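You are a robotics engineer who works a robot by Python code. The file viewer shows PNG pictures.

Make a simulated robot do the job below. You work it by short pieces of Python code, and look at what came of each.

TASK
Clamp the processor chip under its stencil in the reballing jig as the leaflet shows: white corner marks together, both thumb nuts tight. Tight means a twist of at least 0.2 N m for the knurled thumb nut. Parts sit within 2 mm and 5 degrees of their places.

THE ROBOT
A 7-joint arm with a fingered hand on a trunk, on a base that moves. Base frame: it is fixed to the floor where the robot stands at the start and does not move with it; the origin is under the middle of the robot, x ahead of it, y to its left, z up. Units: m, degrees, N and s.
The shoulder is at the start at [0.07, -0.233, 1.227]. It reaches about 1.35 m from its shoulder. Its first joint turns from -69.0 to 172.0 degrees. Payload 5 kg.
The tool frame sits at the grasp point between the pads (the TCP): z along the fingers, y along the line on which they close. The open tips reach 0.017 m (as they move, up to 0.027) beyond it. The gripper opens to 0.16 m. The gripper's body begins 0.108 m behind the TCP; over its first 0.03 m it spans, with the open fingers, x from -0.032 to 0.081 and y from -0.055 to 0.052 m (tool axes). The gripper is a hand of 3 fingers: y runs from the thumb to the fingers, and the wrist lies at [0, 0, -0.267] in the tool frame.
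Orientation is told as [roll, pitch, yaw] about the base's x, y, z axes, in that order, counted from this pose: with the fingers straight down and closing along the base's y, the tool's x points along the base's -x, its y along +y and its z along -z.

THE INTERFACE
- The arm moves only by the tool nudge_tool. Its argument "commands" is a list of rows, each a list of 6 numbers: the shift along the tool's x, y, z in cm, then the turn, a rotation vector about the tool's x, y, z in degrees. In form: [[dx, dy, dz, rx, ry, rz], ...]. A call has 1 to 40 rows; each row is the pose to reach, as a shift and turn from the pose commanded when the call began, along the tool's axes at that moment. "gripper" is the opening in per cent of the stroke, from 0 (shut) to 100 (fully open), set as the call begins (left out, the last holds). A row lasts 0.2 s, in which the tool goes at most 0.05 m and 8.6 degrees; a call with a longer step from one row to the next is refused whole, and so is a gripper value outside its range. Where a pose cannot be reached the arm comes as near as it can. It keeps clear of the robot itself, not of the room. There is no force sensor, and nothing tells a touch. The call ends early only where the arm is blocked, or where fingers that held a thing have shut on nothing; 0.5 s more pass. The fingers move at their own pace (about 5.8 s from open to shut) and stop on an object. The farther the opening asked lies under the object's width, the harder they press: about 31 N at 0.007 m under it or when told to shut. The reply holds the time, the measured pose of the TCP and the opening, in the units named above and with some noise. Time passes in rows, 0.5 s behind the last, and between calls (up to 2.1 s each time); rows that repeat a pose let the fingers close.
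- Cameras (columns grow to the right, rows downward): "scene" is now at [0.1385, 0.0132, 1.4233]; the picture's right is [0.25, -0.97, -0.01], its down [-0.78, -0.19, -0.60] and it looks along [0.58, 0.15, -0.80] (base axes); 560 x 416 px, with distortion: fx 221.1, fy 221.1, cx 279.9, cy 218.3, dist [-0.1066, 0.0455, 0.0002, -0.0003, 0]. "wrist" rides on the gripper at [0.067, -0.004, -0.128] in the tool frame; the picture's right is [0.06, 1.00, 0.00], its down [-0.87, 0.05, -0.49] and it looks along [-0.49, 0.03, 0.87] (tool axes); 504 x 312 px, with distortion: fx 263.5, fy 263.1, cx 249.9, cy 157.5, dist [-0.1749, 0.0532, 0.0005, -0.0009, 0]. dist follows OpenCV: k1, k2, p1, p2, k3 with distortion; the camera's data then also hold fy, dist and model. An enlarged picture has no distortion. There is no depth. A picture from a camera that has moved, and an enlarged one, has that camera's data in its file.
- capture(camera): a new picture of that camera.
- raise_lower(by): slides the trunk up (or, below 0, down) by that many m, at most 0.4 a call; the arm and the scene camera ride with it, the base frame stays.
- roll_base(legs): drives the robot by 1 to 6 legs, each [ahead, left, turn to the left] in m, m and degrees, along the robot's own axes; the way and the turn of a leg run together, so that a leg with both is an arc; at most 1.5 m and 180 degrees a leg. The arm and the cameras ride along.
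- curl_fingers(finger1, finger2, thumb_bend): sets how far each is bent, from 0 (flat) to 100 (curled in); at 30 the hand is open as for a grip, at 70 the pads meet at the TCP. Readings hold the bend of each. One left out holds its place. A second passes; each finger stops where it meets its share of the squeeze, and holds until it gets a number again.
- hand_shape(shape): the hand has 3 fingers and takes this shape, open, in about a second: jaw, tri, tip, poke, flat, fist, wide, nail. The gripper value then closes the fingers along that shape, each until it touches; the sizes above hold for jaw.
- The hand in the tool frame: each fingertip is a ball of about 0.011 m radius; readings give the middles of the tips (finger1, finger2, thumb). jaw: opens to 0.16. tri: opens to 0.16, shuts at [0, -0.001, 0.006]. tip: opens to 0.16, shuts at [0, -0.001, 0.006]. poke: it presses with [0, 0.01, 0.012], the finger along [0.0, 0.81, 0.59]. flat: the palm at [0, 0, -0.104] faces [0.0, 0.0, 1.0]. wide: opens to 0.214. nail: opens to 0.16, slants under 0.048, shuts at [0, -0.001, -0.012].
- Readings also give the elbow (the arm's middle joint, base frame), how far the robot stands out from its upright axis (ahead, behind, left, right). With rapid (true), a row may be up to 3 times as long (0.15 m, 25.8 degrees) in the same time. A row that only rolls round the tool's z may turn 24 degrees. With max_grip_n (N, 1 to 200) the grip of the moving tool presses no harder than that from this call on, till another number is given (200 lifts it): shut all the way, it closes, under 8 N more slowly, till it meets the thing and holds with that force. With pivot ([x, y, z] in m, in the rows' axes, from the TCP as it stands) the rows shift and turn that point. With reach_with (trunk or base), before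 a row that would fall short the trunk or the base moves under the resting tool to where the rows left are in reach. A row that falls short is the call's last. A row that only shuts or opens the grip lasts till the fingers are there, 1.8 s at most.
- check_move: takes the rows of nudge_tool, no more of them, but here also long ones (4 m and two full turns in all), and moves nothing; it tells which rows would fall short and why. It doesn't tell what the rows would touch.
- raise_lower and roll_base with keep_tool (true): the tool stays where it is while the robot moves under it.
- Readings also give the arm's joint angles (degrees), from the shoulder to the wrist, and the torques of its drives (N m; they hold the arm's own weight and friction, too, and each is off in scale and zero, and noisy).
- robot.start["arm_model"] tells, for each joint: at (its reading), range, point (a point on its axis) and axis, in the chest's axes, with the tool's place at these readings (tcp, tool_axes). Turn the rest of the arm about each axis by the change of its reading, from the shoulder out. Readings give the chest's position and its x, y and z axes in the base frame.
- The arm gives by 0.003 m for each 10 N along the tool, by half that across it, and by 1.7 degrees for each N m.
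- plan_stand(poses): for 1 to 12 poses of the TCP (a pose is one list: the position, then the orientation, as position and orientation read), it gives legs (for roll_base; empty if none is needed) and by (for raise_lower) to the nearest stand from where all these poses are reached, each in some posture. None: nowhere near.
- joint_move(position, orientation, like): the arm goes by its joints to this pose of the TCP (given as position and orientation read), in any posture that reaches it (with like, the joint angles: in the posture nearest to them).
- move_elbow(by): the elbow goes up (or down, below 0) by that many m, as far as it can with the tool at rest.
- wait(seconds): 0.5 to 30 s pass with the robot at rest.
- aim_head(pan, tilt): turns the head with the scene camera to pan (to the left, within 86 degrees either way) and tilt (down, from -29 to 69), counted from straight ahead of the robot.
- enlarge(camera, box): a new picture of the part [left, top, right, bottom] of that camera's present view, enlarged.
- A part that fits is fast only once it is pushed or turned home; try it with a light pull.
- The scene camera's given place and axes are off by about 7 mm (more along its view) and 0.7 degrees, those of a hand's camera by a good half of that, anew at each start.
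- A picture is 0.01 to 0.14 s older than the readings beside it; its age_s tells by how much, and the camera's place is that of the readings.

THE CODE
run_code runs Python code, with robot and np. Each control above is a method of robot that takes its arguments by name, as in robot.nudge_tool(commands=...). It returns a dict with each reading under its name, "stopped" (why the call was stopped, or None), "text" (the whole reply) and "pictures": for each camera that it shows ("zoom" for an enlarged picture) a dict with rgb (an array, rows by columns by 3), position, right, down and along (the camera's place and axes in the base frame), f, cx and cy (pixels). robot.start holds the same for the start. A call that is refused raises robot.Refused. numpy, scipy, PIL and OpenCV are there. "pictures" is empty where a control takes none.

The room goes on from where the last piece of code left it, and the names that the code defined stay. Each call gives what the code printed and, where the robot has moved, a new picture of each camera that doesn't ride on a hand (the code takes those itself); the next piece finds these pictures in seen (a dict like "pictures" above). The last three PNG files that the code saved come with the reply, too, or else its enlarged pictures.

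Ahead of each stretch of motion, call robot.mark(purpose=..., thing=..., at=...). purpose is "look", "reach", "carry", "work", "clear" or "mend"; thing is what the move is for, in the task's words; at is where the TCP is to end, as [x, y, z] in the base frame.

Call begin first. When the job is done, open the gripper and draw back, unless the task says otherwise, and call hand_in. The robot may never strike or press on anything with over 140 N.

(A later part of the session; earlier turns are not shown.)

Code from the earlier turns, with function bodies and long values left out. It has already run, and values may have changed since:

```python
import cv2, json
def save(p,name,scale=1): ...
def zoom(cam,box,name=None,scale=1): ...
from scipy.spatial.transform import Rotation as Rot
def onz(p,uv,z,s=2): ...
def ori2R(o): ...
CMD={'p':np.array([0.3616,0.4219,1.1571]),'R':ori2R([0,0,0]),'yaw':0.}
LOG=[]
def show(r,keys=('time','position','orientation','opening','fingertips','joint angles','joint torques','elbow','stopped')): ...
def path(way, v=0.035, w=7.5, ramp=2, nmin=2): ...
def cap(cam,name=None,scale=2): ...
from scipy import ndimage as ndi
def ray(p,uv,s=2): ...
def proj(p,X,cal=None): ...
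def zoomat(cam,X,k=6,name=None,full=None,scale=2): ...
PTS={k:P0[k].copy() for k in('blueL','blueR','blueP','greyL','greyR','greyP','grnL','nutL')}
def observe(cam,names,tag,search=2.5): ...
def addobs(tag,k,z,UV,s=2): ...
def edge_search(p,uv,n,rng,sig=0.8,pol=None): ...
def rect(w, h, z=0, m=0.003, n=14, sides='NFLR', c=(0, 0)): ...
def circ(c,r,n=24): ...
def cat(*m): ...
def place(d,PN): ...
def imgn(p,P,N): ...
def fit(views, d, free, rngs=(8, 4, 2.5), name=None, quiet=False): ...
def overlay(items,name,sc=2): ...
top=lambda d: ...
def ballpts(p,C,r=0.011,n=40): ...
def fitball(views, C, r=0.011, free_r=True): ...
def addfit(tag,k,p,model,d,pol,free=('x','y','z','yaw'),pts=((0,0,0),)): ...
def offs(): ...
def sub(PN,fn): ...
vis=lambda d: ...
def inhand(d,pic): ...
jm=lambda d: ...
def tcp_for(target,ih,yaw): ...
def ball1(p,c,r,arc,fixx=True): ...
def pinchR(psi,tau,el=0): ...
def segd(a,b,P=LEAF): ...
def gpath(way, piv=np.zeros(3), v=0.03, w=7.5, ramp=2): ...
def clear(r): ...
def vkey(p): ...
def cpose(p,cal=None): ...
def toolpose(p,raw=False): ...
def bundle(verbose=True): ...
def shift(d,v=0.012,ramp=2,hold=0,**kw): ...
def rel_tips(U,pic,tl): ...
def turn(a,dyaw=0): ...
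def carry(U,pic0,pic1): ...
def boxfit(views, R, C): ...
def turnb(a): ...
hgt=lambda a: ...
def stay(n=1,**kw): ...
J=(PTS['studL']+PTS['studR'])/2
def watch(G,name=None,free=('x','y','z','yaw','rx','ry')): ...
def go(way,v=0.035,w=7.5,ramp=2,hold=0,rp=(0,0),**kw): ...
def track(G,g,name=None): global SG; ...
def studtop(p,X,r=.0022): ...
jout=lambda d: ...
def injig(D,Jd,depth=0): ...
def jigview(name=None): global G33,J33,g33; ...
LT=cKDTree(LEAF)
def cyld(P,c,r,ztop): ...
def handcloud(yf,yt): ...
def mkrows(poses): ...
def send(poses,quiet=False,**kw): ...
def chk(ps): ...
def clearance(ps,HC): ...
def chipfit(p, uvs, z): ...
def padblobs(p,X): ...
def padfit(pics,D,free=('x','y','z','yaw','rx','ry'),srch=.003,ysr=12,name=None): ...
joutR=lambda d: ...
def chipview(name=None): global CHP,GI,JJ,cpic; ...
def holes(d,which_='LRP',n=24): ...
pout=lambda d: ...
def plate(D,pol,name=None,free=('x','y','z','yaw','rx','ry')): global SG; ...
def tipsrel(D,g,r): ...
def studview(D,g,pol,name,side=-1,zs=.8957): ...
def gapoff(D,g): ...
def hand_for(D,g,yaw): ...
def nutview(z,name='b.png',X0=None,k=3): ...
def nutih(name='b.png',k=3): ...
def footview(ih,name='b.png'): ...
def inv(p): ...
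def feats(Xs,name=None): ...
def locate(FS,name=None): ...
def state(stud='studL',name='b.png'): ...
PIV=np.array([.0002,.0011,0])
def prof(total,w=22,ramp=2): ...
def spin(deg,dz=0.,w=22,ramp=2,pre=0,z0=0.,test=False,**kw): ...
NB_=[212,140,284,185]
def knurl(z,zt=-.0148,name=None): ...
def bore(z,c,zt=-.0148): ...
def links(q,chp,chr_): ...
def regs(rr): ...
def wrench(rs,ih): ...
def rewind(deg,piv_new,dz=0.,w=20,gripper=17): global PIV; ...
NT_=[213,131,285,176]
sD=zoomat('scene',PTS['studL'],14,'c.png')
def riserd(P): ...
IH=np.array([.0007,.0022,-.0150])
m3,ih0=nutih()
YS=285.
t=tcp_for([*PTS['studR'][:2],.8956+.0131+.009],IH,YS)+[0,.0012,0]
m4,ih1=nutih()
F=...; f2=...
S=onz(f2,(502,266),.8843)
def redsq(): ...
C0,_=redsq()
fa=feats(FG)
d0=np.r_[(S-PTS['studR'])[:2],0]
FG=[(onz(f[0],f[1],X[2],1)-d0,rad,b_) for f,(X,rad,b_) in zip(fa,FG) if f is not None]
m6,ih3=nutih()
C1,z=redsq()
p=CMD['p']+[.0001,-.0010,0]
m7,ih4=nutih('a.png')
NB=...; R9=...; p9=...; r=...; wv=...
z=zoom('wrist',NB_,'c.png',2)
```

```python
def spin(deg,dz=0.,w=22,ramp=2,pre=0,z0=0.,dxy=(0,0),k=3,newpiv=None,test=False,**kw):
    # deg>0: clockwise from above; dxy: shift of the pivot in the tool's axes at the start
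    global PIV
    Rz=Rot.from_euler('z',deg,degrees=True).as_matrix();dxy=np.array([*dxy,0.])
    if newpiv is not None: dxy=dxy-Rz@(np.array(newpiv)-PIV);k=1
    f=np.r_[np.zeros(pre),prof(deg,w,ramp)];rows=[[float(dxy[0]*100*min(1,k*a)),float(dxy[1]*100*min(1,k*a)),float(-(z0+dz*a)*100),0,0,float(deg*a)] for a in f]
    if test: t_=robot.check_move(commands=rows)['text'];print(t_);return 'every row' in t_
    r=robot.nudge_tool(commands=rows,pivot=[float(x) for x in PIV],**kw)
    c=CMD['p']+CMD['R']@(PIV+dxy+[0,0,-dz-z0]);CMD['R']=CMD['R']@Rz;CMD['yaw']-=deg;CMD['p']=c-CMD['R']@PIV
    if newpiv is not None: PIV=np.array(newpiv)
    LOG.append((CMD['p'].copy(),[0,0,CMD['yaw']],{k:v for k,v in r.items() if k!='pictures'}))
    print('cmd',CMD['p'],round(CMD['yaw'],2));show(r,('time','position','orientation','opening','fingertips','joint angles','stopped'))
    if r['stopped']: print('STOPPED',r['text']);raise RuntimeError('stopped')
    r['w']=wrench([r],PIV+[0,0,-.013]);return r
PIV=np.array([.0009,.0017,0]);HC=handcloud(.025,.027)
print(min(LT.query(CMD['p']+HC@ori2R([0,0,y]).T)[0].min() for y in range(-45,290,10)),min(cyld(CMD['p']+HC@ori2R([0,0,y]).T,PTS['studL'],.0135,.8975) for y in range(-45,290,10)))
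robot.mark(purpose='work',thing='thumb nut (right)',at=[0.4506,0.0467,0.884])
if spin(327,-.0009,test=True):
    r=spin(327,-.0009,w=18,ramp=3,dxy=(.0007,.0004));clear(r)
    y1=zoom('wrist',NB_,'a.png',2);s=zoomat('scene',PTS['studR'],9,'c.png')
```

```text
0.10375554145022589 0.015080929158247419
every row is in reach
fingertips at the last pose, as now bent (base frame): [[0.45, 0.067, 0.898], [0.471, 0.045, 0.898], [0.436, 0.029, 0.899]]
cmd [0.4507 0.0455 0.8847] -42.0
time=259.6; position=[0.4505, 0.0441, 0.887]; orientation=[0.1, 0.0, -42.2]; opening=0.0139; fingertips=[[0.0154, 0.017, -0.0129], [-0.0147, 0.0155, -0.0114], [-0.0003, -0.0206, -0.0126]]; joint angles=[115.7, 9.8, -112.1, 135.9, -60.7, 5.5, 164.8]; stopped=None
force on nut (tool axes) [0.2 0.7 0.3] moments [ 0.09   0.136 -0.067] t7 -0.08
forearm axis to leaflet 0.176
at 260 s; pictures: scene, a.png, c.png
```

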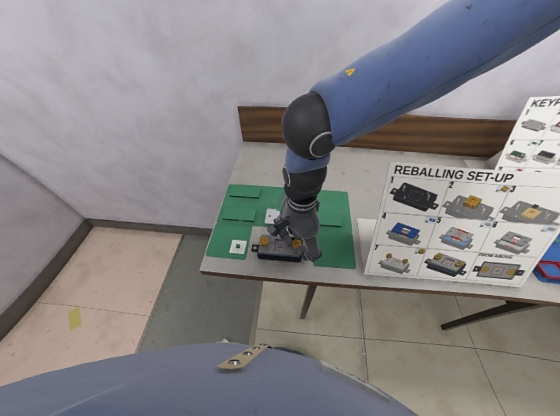

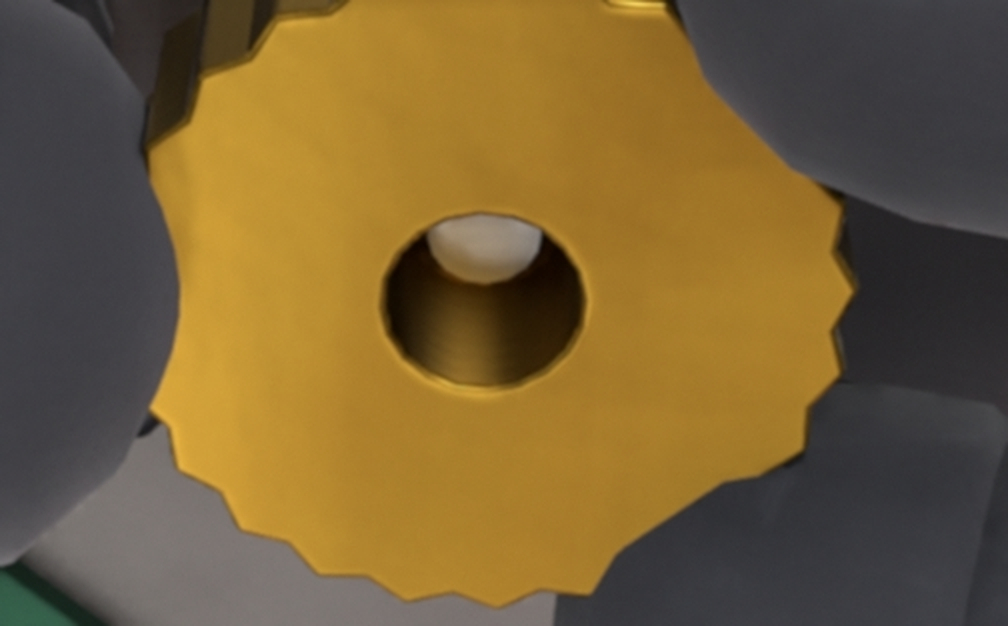

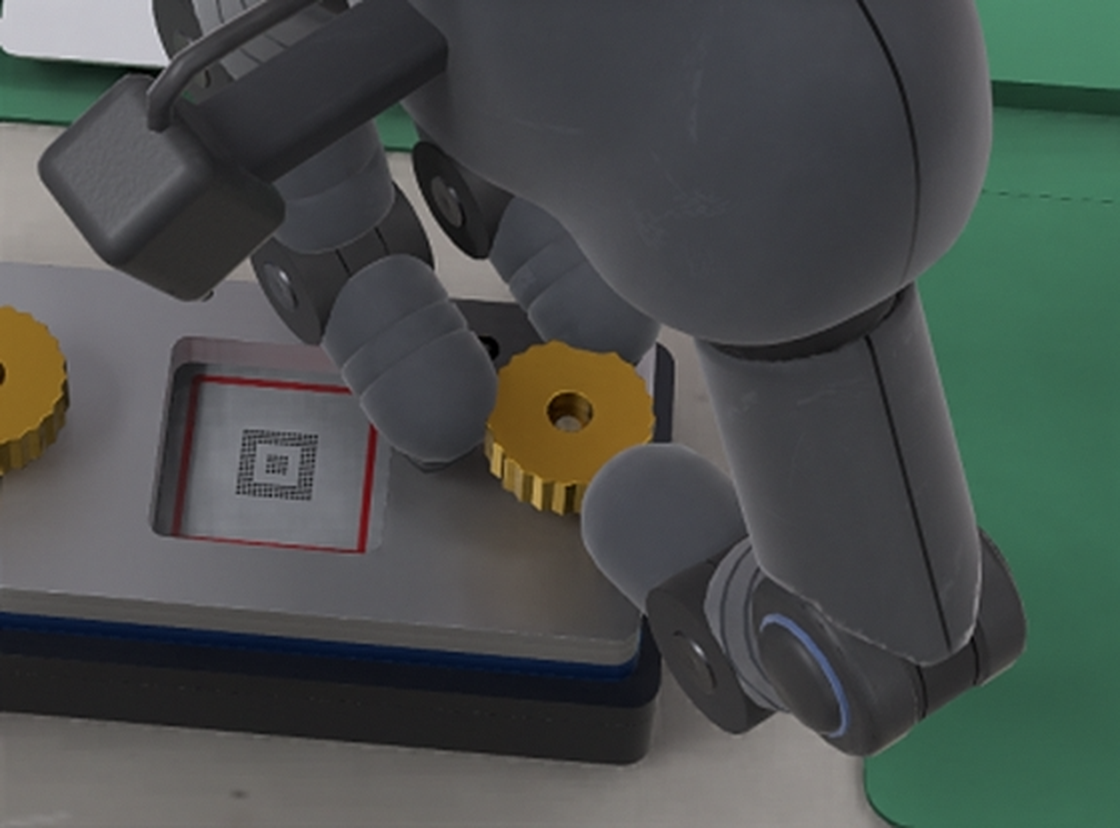

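```python
YP=[]
for i in range(3):
    r=spin(-333,0 if i==0 else .0007,w=23.5,ramp=2,pre=1,gripper=16)
    if np.linalg.norm(r['w'][:3])>5: break
    r=spin(333,-.0007,w=23.5,ramp=2,pre=1,gripper=0)
    YP.append(zoom('wrist',NB_,'abc'[i]+'.png',2));knurl(YP[-1])
    if np.linalg.norm(r['w'][:3])>6 or r['w'][5]>.15: break
```

```text
cmd [0.4499 0.0459 0.8847] 291.0
time=264.9; position=[0.4502, 0.044, 0.8851]; orientation=[0.0, -0.1, -69.2]; opening=0.0253; fingertips=[[0.0142, 0.0234, -0.0118], [-0.0145, 0.0217, -0.0124], [0.0002, -0.0249, -0.013]]; joint angles=[124.2, 5.4, -120.8, 136.0, -48.6, 6.5, -167.3]; stopped=None
force on nut (tool axes) [-0.  -0.4 -2.1] moments [-0.041 -0.061 -0.056] t7 -0.05
cmd [0.4507 0.0455 0.884 ] -42.0
time=269.7; position=[0.4505, 0.0446, 0.8834]; orientation=[0.3, -0.1, -41.9]; opening=0.0139; fingertips=[[0.015, 0.0171, -0.0122], [-0.0145, 0.0155, -0.0121], [0.0008, -0.0197, -0.0132]]; joint angles=[115.3, 9.7, -112.0, 135.9, -61.0, 5.1, 164.7]; stopped=None
force on nut (tool axes) [-0.6  0.2 -0.6] moments [ 0.007 -0.075 -0.057] t7 -0.05
centre px [246.  158.9] ih [ -0.19   2.62 -14.8 ] R 12.74 amp 0.39 phase -6.4
cmd [0.4499 0.0459 0.8847] 291.0
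time=274.9; position=[0.4507, 0.0452, 0.886]; orientation=[0.1, -0.1, -69.0]; opening=0.0247; fingertips=[[0.0153, 0.023, -0.0118], [-0.0157, 0.0239, -0.0108], [-0.0006, -0.0249, -0.0125]]; joint angles=[124.4, 5.5, -120.8, 136.2, -48.6, 6.3, -167.5]; stopped=None
force on nut (tool axes) [ 0.7 -0.8 -0. ] moments [-0.046 -0.149  0.071] t7 0.08
cmd [0.4507 0.0455 0.884 ] -42.0
time=280.3; position=[0.4508, 0.0461, 0.8852]; orientation=[0.0, -0.1, -42.0]; opening=0.0135; fingertips=[[0.0145, 0.0176, -0.012], [-0.015, 0.0157, -0.0124], [-0.0003, -0.0215, -0.0131]]; joint angles=[115.6, 9.6, -112.0, 135.8, -61.0, 5.6, 164.7]; stopped=None
force on nut (tool axes) [ 2.5  1.3 -1.6] moments [-0.008  0.02   0.075] t7 0.07
centre px [240.2 146.8] ih [  0.75   2.16 -14.8 ] R 12.64 amp 0.26 phase 6.0
cmd [0.4499 0.0459 0.8847] 291.0
time=285.4; position=[0.4498, 0.0446, 0.886]; orientation=[0.2, 0.2, -68.8]; opening=0.0238; fingertips=[[0.0145, 0.0243, -0.0111], [-0.0148, 0.0232, -0.0119], [0.0006, -0.0245, -0.0131]]; joint angles=[124.1, 5.7, -120.8, 136.2, -48.5, 6.2, -167.7]; stopped=None
force on nut (tool axes) [ 0.1  0.  -0.5] moments [0.037 0.057 0.095] t7 0.09
cmd [0.4507 0.0455 0.884 ] -42.0
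time=290.5; position=[0.4512, 0.0455, 0.8846]; orientation=[0.2, 0.2, -42.3]; opening=0.0145; fingertips=[[0.0147, 0.0176, -0.0123], [-0.0156, 0.0156, -0.0119], [0.0001, -0.0204, -0.0129]]; joint angles=[115.8, 9.6, -112.5, 135.8, -60.3, 5.4, 164.8]; stopped=None
force on nut (tool axes) [ 1.5  0.4 -1.9] moments [ 0.073  0.059 -0.051] t7 -0.06
centre px [239.6 138.1] ih [  1.45   2.08 -14.8 ] R 12.59 amp 0.26 phase 0.5
at 290 s; pictures: scene, a.png, b.png, c.png
```

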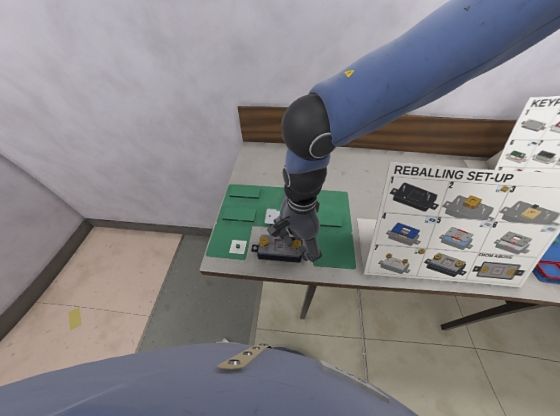

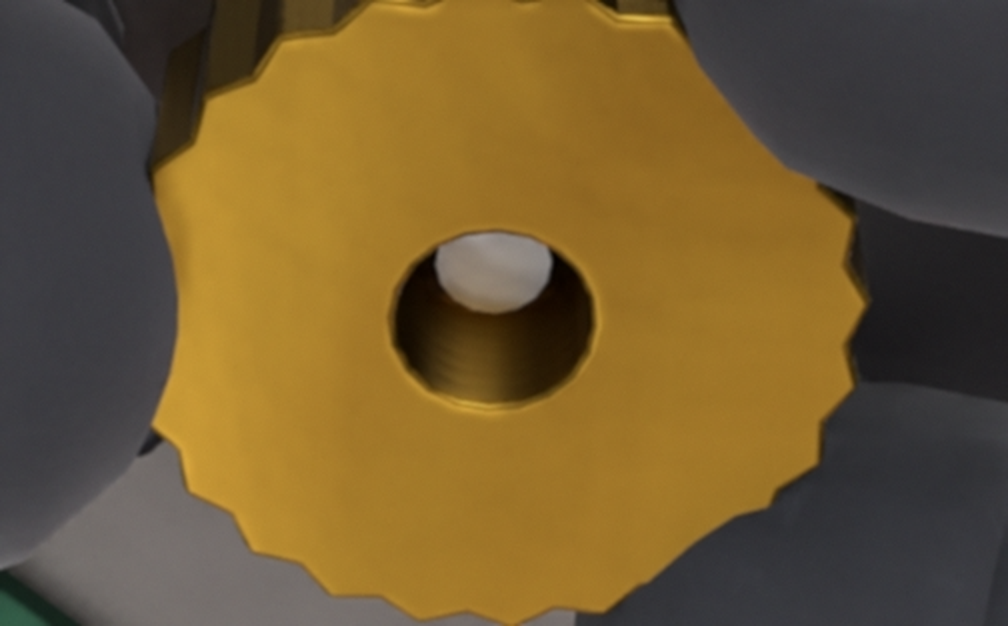

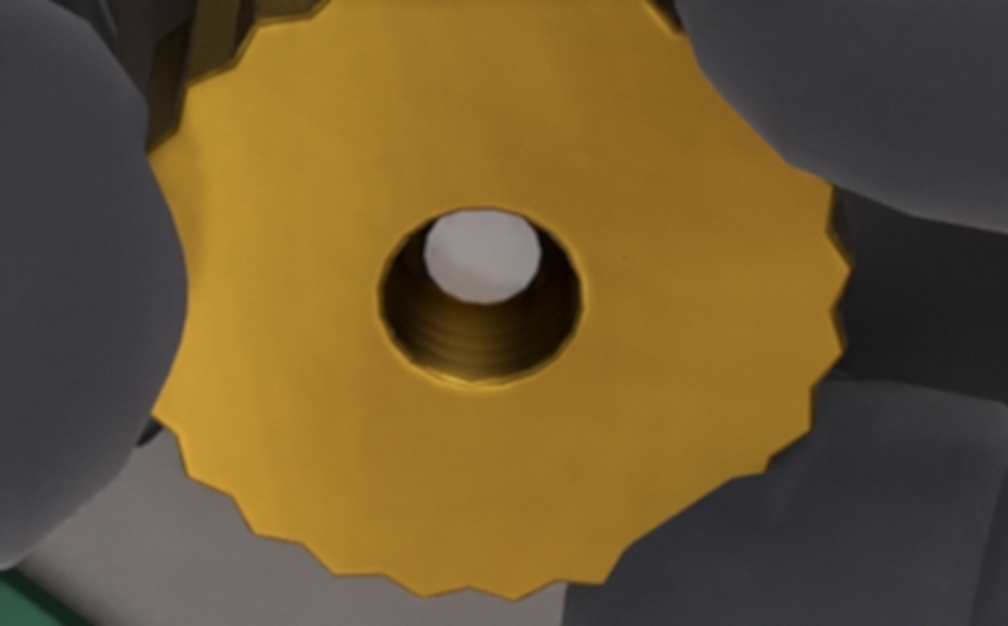

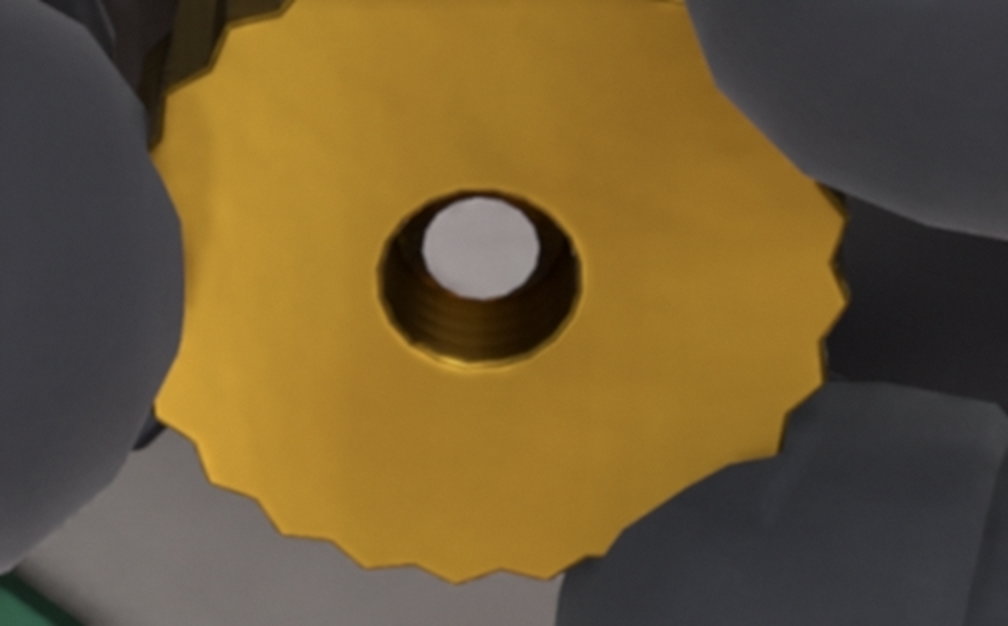

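```python
r=spin(-310,0,w=23.5,ramp=2,pre=1,gripper=17,newpiv=(.0037,.0020,0))
y5=zoom('wrist',NT_,'a.png',2);knurl(y5,-.0140)
r=spin(150,-.0003,w=15,ramp=2,pre=3,gripper=0,max_grip_n=40)
y6=zoom('wrist',NT_,'b.png',2);YT=[y6];tq=r['w'][5]
while tq<.31 and CMD['yaw']>-20 and np.linalg.norm(r['w'][:3])<16:
    st=22 if tq<.1 else float(np.clip((.38-tq)/.011,7,18))
    r=spin(st,0,w=5.5,ramp=0);YT.append(zoom('wrist',NT_,'c.png',2));tq=r['w'][5]
    if tq>.2: break
```

```text
cmd [0.449  0.0437 0.884 ] 268.0
time=295.2; position=[0.4486, 0.0428, 0.8845]; orientation=[0.0, 0.1, -91.9]; opening=0.0264; fingertips=[[0.0154, 0.0241, -0.0122], [-0.0149, 0.025, -0.0121], [0.0001, -0.0259, -0.0129]]; joint angles=[123.3, 6.1, -120.2, 136.3, -49.7, 6.1, -144.7]; stopped=None
force on nut (tool axes) [0.3 0.4 0. ] moments [ 0.099 -0.     0.167] t7 0.16
centre px [246.8 161.6] ih [  4.15   2.91 -14.  ] R 12.89 amp 0.43 phase -4.7
cmd [0.4512 0.0516 0.8837] 118.0
time=299.9; position=[0.4519, 0.0527, 0.884]; orientation=[0.0, -0.2, 118.2]; opening=0.0068; fingertips=[[0.0149, 0.02, -0.0127], [-0.0148, 0.0019, -0.0138], [0.0001, -0.0173, -0.0138]]; joint angles=[119.0, 7.4, -115.7, 135.2, -55.6, 6.1, 4.9]; stopped=None
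force on nut (tool axes) [ 4.8  1.7 -1. ] moments [ 0.081 -0.031  0.032] t7 0.031
cmd [0.4528 0.0512 0.8837] 96.0
time=301.1; position=[0.4535, 0.0527, 0.8835]; orientation=[0.2, -0.2, 96.4]; opening=0.0068; fingertips=[[0.0149, 0.02, -0.0127], [-0.0151, 0.0017, -0.0133], [0.0001, -0.0173, -0.0138]]; joint angles=[118.5, 7.8, -115.3, 135.0, -56.2, 6.1, 26.2]; stopped=None
force on nut (tool axes) [ 3.   1.5 -0.8] moments [-0.079  0.012 -0.004] t7 -0.009
cmd [0.4541 0.0504 0.8837] 74.0
time=302.3; position=[0.456, 0.0505, 0.8845]; orientation=[0.1, -0.2, 74.1]; opening=0.0067; fingertips=[[0.0149, 0.02, -0.0127], [-0.0152, 0.003, -0.0138], [0.0001, -0.0173, -0.0138]]; joint angles=[117.9, 8.4, -114.8, 135.0, -57.1, 5.9, 48.2]; stopped=None
force on nut (tool axes) [ 4.9  3.3 -0.5] moments [ 0.196  0.084 -0.008] t7 0.011
cmd [0.455  0.049  0.8837] 52.0
time=303.5; position=[0.4572, 0.0486, 0.8842]; orientation=[-0.1, -0.2, 52.2]; opening=0.0057; fingertips=[[0.0149, 0.02, -0.0127], [-0.0151, 0.0029, -0.012], [0.0001, -0.0173, -0.0138]]; joint angles=[117.4, 8.6, -114.2, 135.0, -58.1, 5.8, 70.0]; stopped=None
force on nut (tool axes) [ 5.   3.6 -0.4] moments [-0.101 -0.079  0.174] t7 0.171
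cmd [0.4554 0.0478 0.8837] 34.0
time=304.7; position=[0.4577, 0.046, 0.8848]; orientation=[-0.2, -0.3, 34.3]; opening=0.0057; fingertips=[[0.0149, 0.02, -0.0127], [-0.0151, 0.0027, -0.0106], [0.0001, -0.0173, -0.0138]]; joint angles=[117.4, 8.8, -114.3, 135.2, -58.3, 5.6, 87.9]; stopped=None
force on nut (tool axes) [ 2.3  1.9 -2.3] moments [-0.175  0.036  0.132] t7 0.121
cmd [0.4553 0.0465 0.8837] 16.0
time=305.9; position=[0.4573, 0.0442, 0.8839]; orientation=[-0.1, -0.6, 16.4]; opening=0.0068; fingertips=[[0.0156, 0.0197, -0.0133], [-0.015, 0.0038, -0.0108], [0.0001, -0.0173, -0.0138]]; joint angles=[116.6, 9.3, -113.4, 135.4, -59.6, 5.3, 105.8]; stopped=None
force on nut (tool axes) [ 3.1  3.6 -0.4] moments [-0.056  0.019  0.227] t7 0.231
at 306 s; pictures: scene, a.png, b.png, c.png
```

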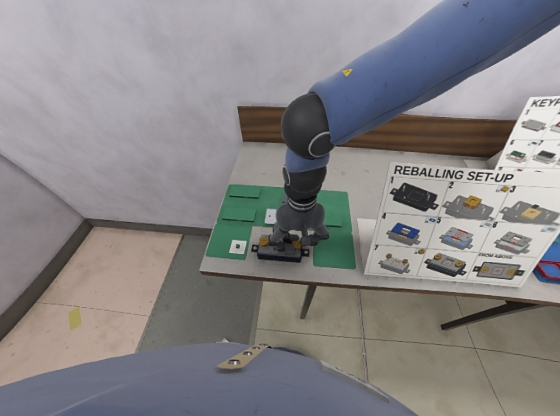

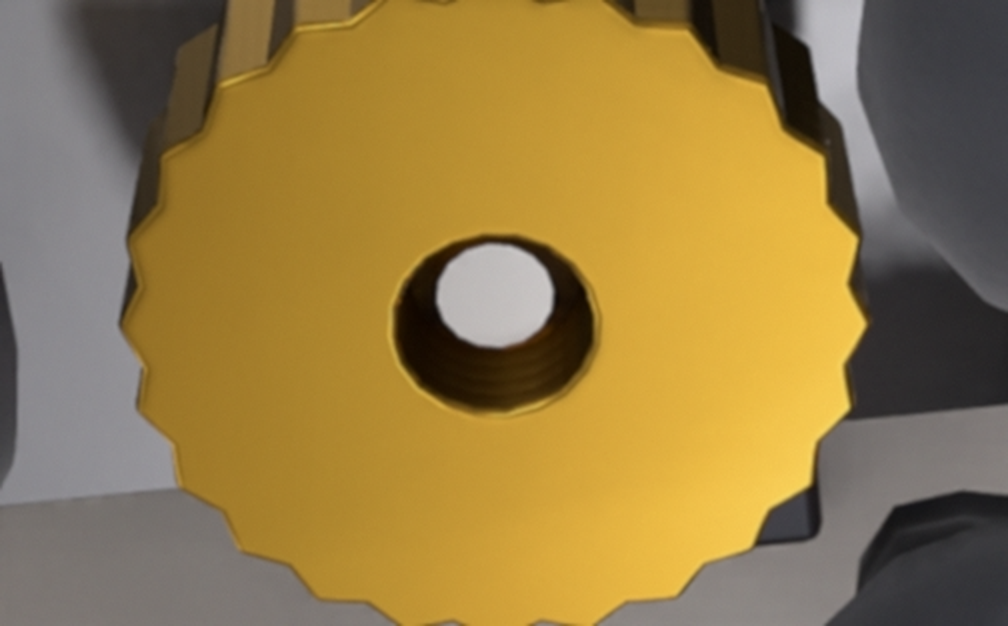

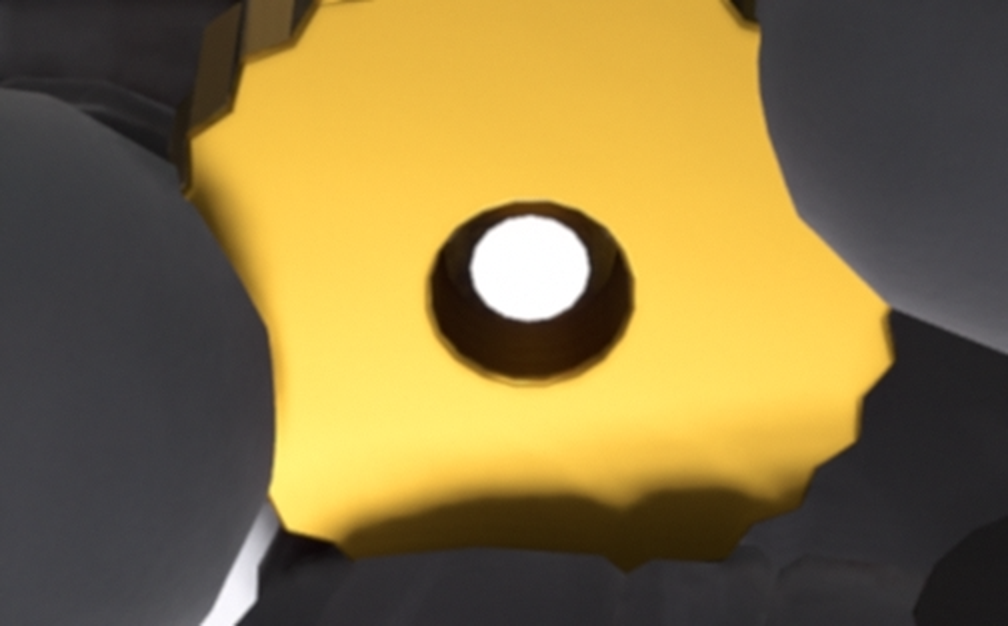

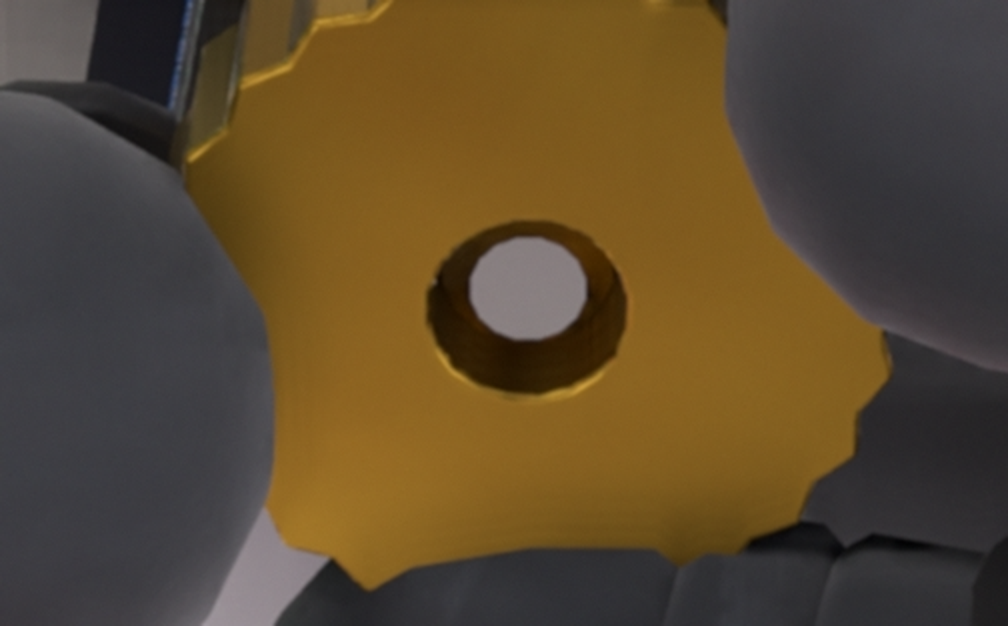

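```python
def knurl2(z,zt=-.0137,a0=103,a1=143):
    p9,R9=toolpose(z);im=z['rgb'].astype(float);G=ndi.gaussian_filter((im[...,0]-im[...,2])/(im[...,0]+25),.8);B=ndi.gaussian_filter(im[...,2],1)
    yy,xx=np.mgrid[:G.shape[0],:G.shape[1]];W=np.hypot(xx-262,yy-140)<45;M=(B>B[W].max()*.75)&W&(G<.2);c=np.array([xx[M].mean(),yy[M].mean()])
    o,d=ray(z,c,1);o=(o-p9)@R9;d=d@R9;ih=o+d*(zt+.0016-o[2])/d[2];ih[2]=zt
    a=np.radians(np.arange(a0,a1,.5));rs=np.arange(.0115,.0140,.00002)
    P=ih+np.stack([np.cos(a)[:,None]*rs,np.sin(a)[:,None]*rs,0*a[:,None]*rs],2);uv=proj(z,p9+P.reshape(-1,3)@R9.T)
    V=ndi.map_coordinates(G,[uv[:,1],uv[:,0]],order=1,mode='nearest').reshape(len(a),-1);R_=rs[0]+(V>.3).sum(1)*.00002
    co=np.linalg.lstsq(np.stack([np.cos(24*a),np.sin(24*a),0*a+1,a-a.mean()],1),R_,rcond=None)[0];ph=np.degrees(np.arctan2(co[1],co[0]))/24
    print('ih',(ih*1e3).round(2),'R %.2f amp %.2f phase %.1f'%(co[2]*1e3,np.hypot(*co[:2])*1e3,ph),'tool z %.4f'%p9[2]);return ph,c
for z in YT: ph,c=knurl2(z)
save(np.vstack([np.hstack([z['rgb'] for z in YT[:3]]),np.hstack([z['rgb'] for z in YT[3:6]])]),'a.png')
n=zoom('wrist',[162,110,330,214],'b.png',2);s=zoomat('scene',PTS['studR'],9,'c.png')
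```

```text
ih [  5.39   4.06 -13.7 ] R 12.72 amp 0.25 phase -6.1 tool z 0.8836
ih [  5.41   4.02 -13.7 ] R 12.72 amp 0.25 phase -6.8 tool z 0.8833
ih [  5.4    3.99 -13.7 ] R 12.70 amp 0.26 phase 7.5 tool z 0.8829
ih [  5.48   3.94 -13.7 ] R 12.65 amp 0.26 phase 6.1 tool z 0.8825
ih [  5.35   4.24 -13.7 ] R 12.62 amp 0.27 phase 2.1 tool z 0.8839
ih [  4.59   4.04 -13.7 ] R 12.57 amp 0.20 phase -6.1 tool z 0.8834
at 306 s; pictures: a.png, b.png, c.png
```

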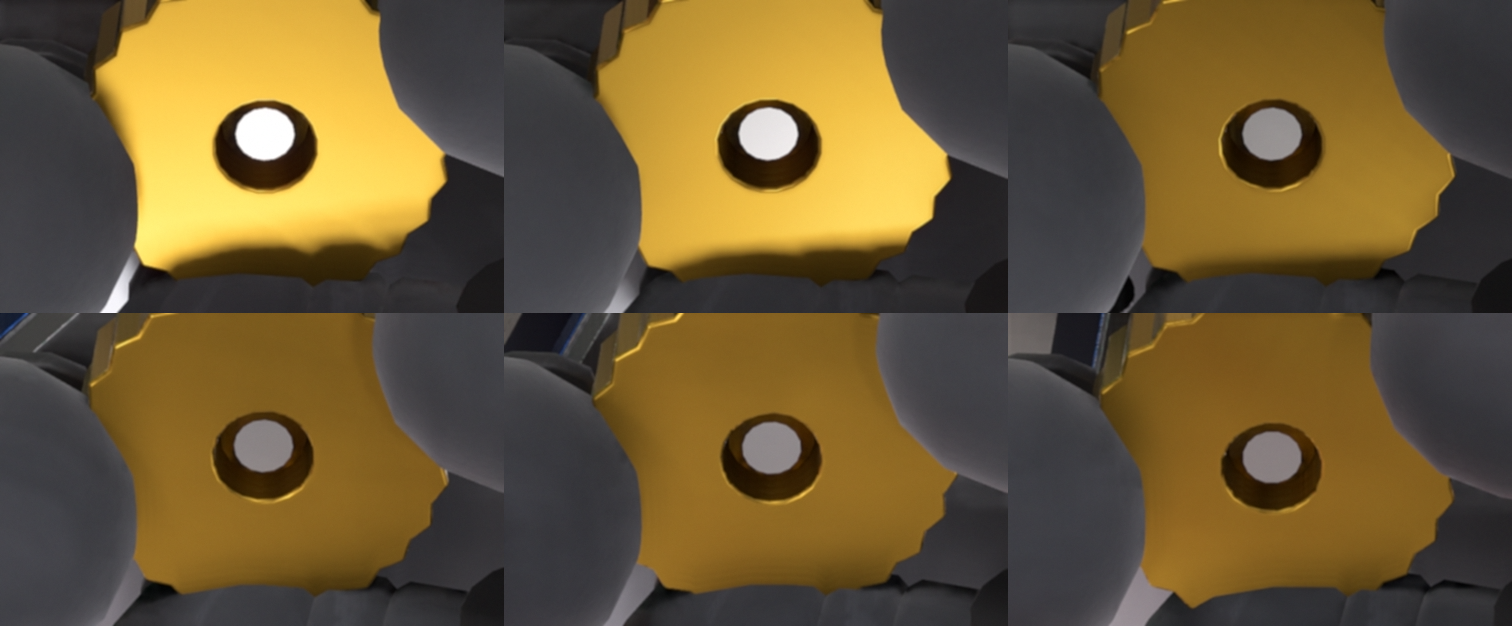

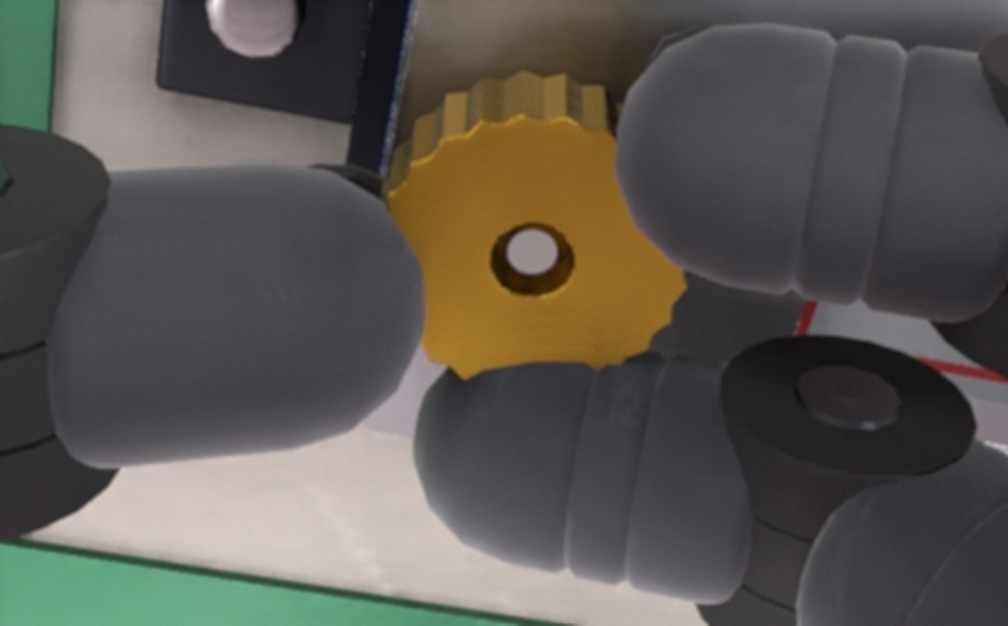

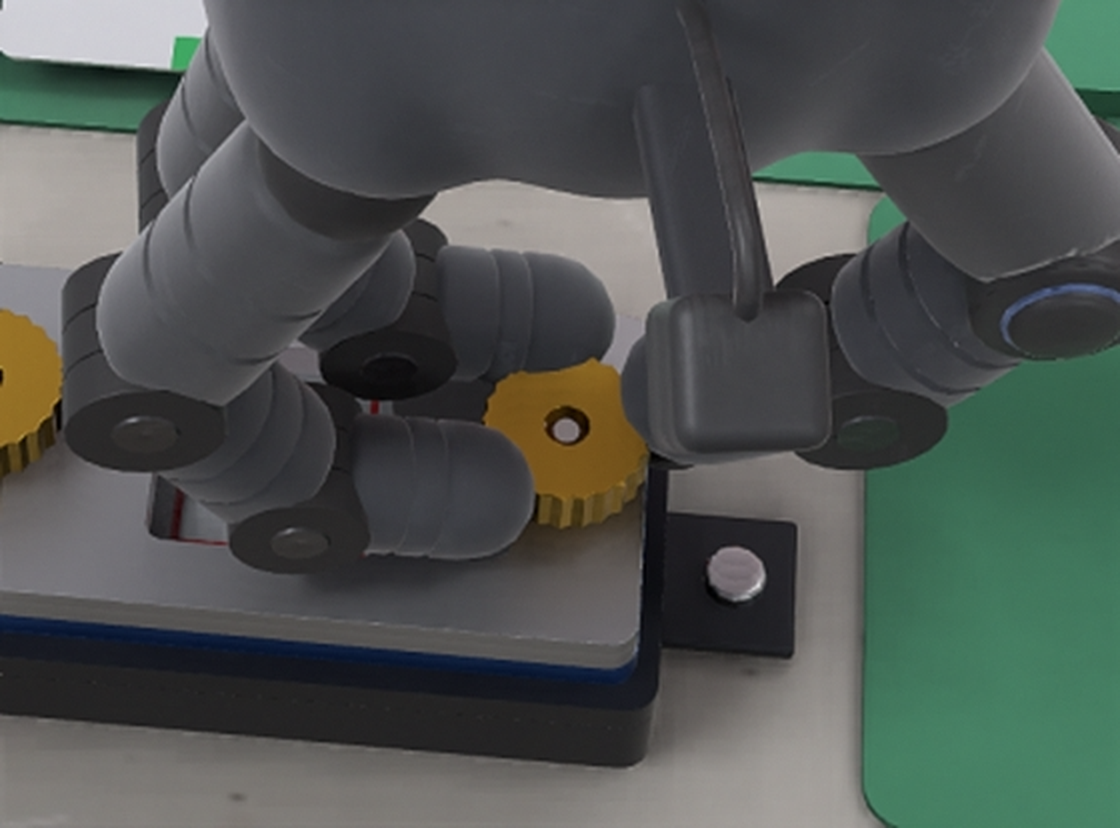

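```python
r=spin(15,0,w=4,ramp=0,pre=1,gripper=0,max_grip_n=40);YT.append(zoom('wrist',NT_,'a.png',2));knurl2(YT[-1]);print(r['bend'])
n=zoom('wrist',[162,110,330,214],'b.png',2);s=zoomat('scene',PTS['studR'],9,'c.png')
```

```text
cmd [0.4549 0.0454 0.8837] 1.0
time=307.2; position=[0.4561, 0.0433, 0.8844]; orientation=[-0.2, -0.2, 1.6]; opening=0.0073; fingertips=[[0.0156, 0.0197, -0.0133], [-0.0152, 0.005, -0.0103], [0.0001, -0.0173, -0.0138]]; joint angles=[116.3, 9.5, -113.1, 135.5, -59.9, 5.5, 120.6]; stopped=None
force on nut (tool axes) [ 0.9  3.9 -0.1] moments [-0.162 -0.01   0.323] t7 0.331
ih [  4.73   3.93 -13.7 ] R 12.47 amp 0.18 phase 5.0 tool z 0.8846
[71.0, 76.0, 58.0]
at 307 s; pictures: scene, a.png, b.png, c.png
```

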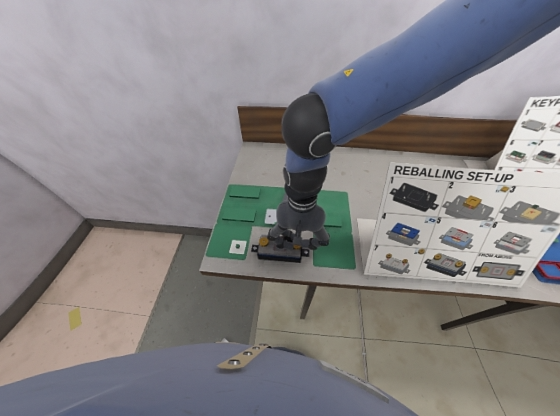

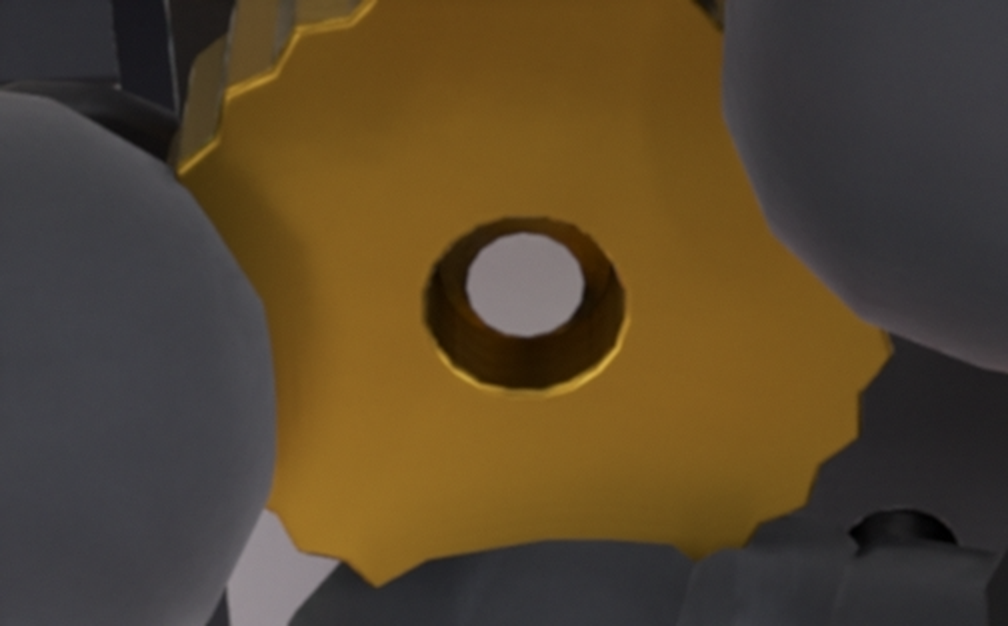

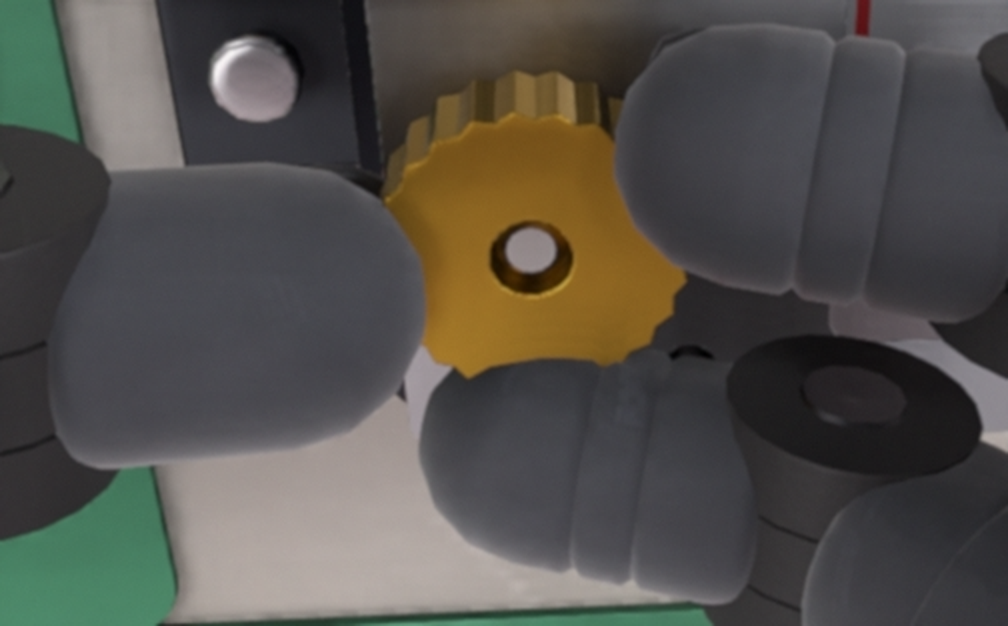

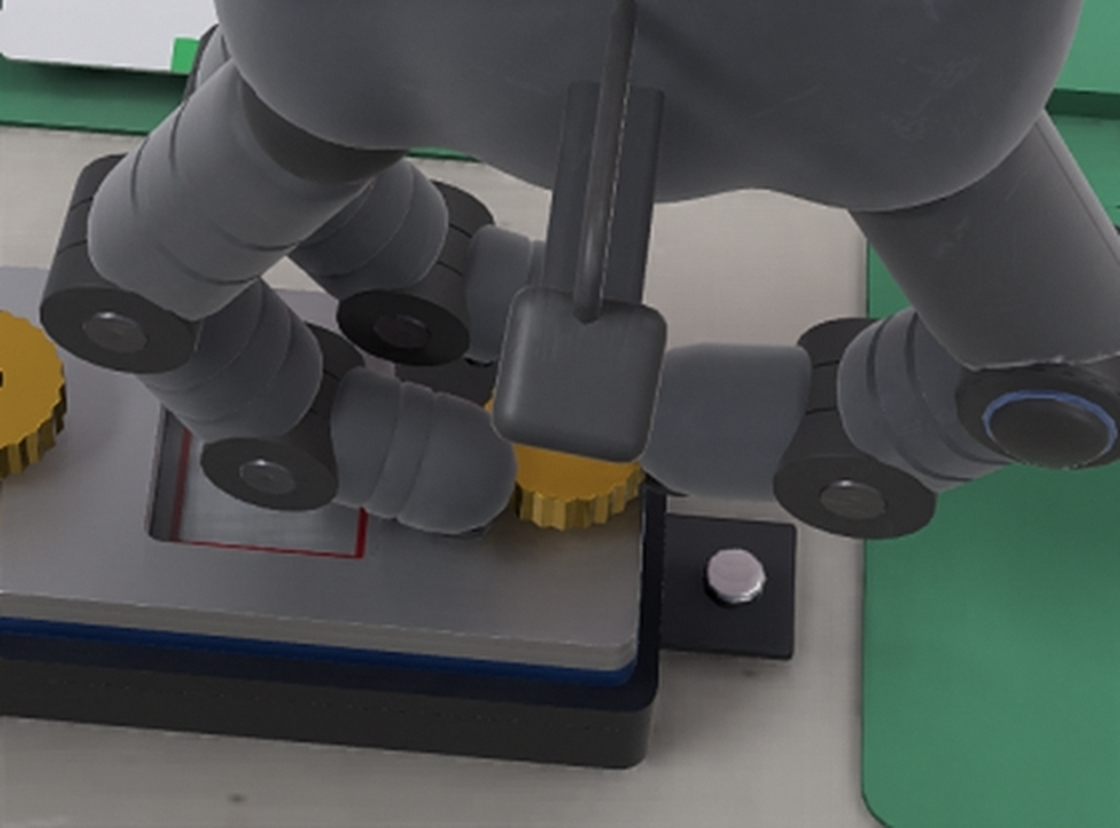

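```python
r=spin(9,.0004,w=3,ramp=0);r2=robot.wait(seconds=.5);wrench([r2],np.array([.0045,.003,-.013]));print(r2['orientation'])
YT.append(zoom('wrist',NT_,'a.png',2));knurl2(YT[-1])
sG=zoomat('scene',PTS['studR'],14,'c.png')
```

```text
cmd [0.4546 0.0449 0.8841] -8.0
time=308.2; position=[0.4557, 0.0431, 0.8844]; orientation=[-0.1, -0.4, -7.5]; opening=0.0074; fingertips=[[0.0156, 0.0197, -0.0133], [-0.0152, 0.005, -0.0103], [0.0001, -0.0173, -0.0138]]; joint angles=[116.3, 9.5, -113.1, 135.6, -60.0, 5.4, 129.7]; stopped=None
force on nut (tool axes) [ 1.4  3.8 -0.9] moments [-0.034  0.066  0.265] t7 0.271
force on nut (tool axes) [1.2 4.  0.5] moments [-0.079  0.097  0.416] t7 0.421
[-0.1, -0.4, -7.4]
ih [  4.6    3.87 -13.7 ] R 12.54 amp 0.20 phase 3.5 tool z 0.8827
at 309 s; pictures: scene, a.png, c.png
```

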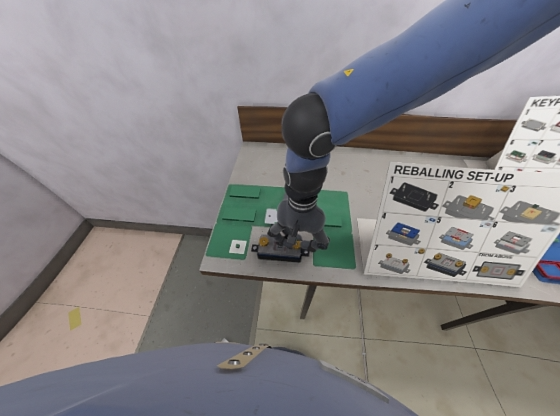

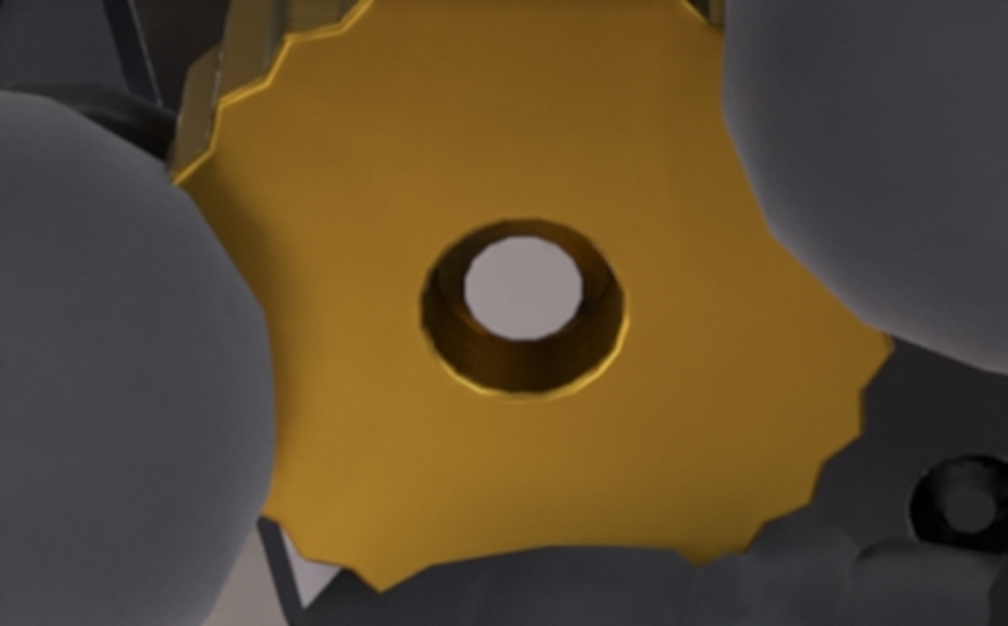

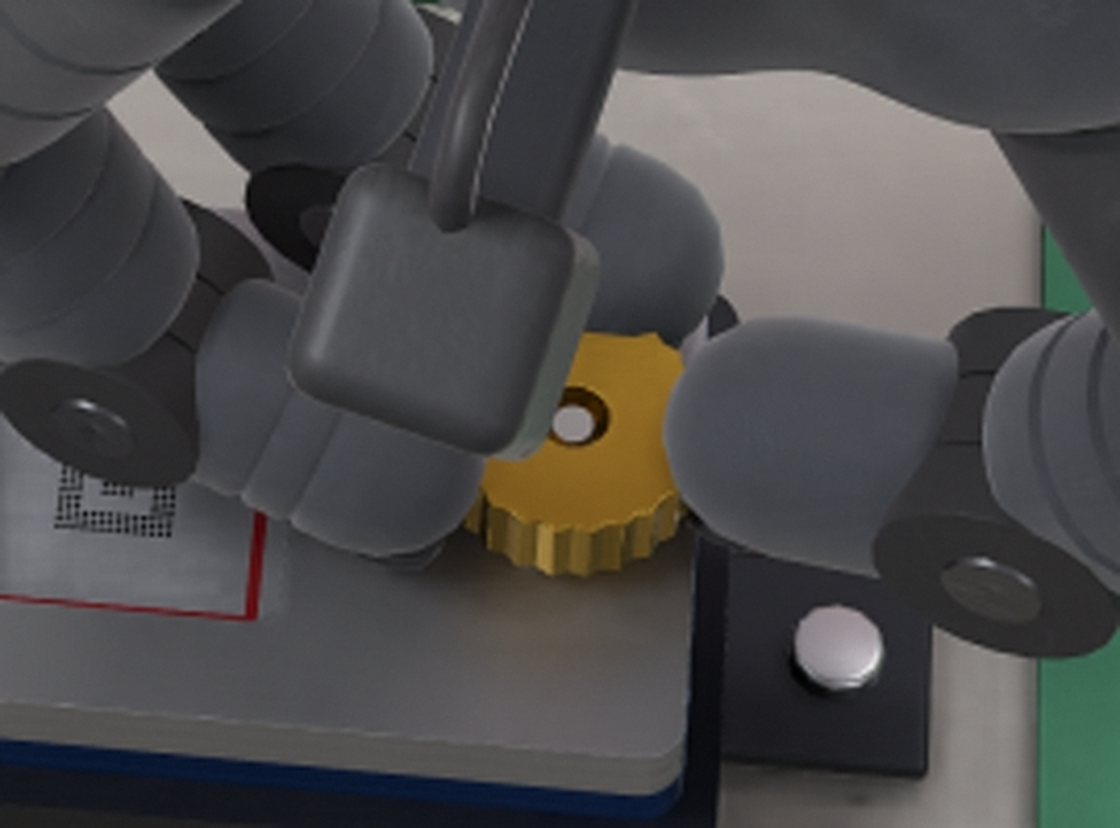

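```python
p=CMD['p'].copy();y0=CMD['yaw']
robot.mark(purpose='clear',thing='thumb nut (right)',at=[0.435,0.085,1.03])
r=send([(p,[0,0,y0])]*2+path([(p[0],p[1],.915,y0)],v=.012,ramp=1),gripper=19)
r=go([(.45,.055,.96,y0),(.435,.085,1.03,y0)],v=.02,gripper=55)
sH=zoomat('scene',PTS['studR'],14);sI=zoomat('scene',PTS['studL'],14)
save(np.vstack([np.hstack([sD['rgb'],sI['rgb']]),np.hstack([sG['rgb'],sH['rgb']])]),'a.png')
wz=zoomat('wrist',[*J[:2],.885],2.2,'b.png');s=zoomat('scene',[*J[:2],.88],7,'c.png')
```

```text
cmd [0.4546 0.0449 0.915 ] [ 0.  0. -8.]
time=311.4; position=[0.4546, 0.0436, 0.9164]; orientation=[0.0, -0.4, -8.1]; opening=0.0315; fingertips=[[0.0151, 0.0258, -0.0119], [-0.015, 0.0262, -0.0124], [-0.0004, -0.0274, -0.0132]]; joint angles=[119.1, 10.6, -110.9, 136.1, -60.2, 9.0, 130.8]; joint torques=[40.68, 5.22, 10.06, -5.98, -0.35, -0.01, -0.11]; elbow=[0.5646, -0.3004, 1.4862]; stopped=None
cmd [0.435 0.085 1.03 ] [ 0.  0. -8.]
time=313.5; position=[0.436, 0.0848, 1.0294]; orientation=[0.0, -0.4, -8.1]; opening=0.0871; fingertips=[[0.0154, 0.0547, 0.0056], [-0.015, 0.0553, 0.0062], [0.0, -0.0555, 0.0051]]; joint angles=[128.1, 9.9, -101.2, 134.0, -61.0, 23.3, 134.4]; joint torques=[36.61, 8.39, 9.7, -9.84, -0.35, -0.14, -0.08]; elbow=[0.5133, -0.2892, 1.5644]; stopped=None
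at 314 s; pictures: scene, a.png, b.png, c.png
```

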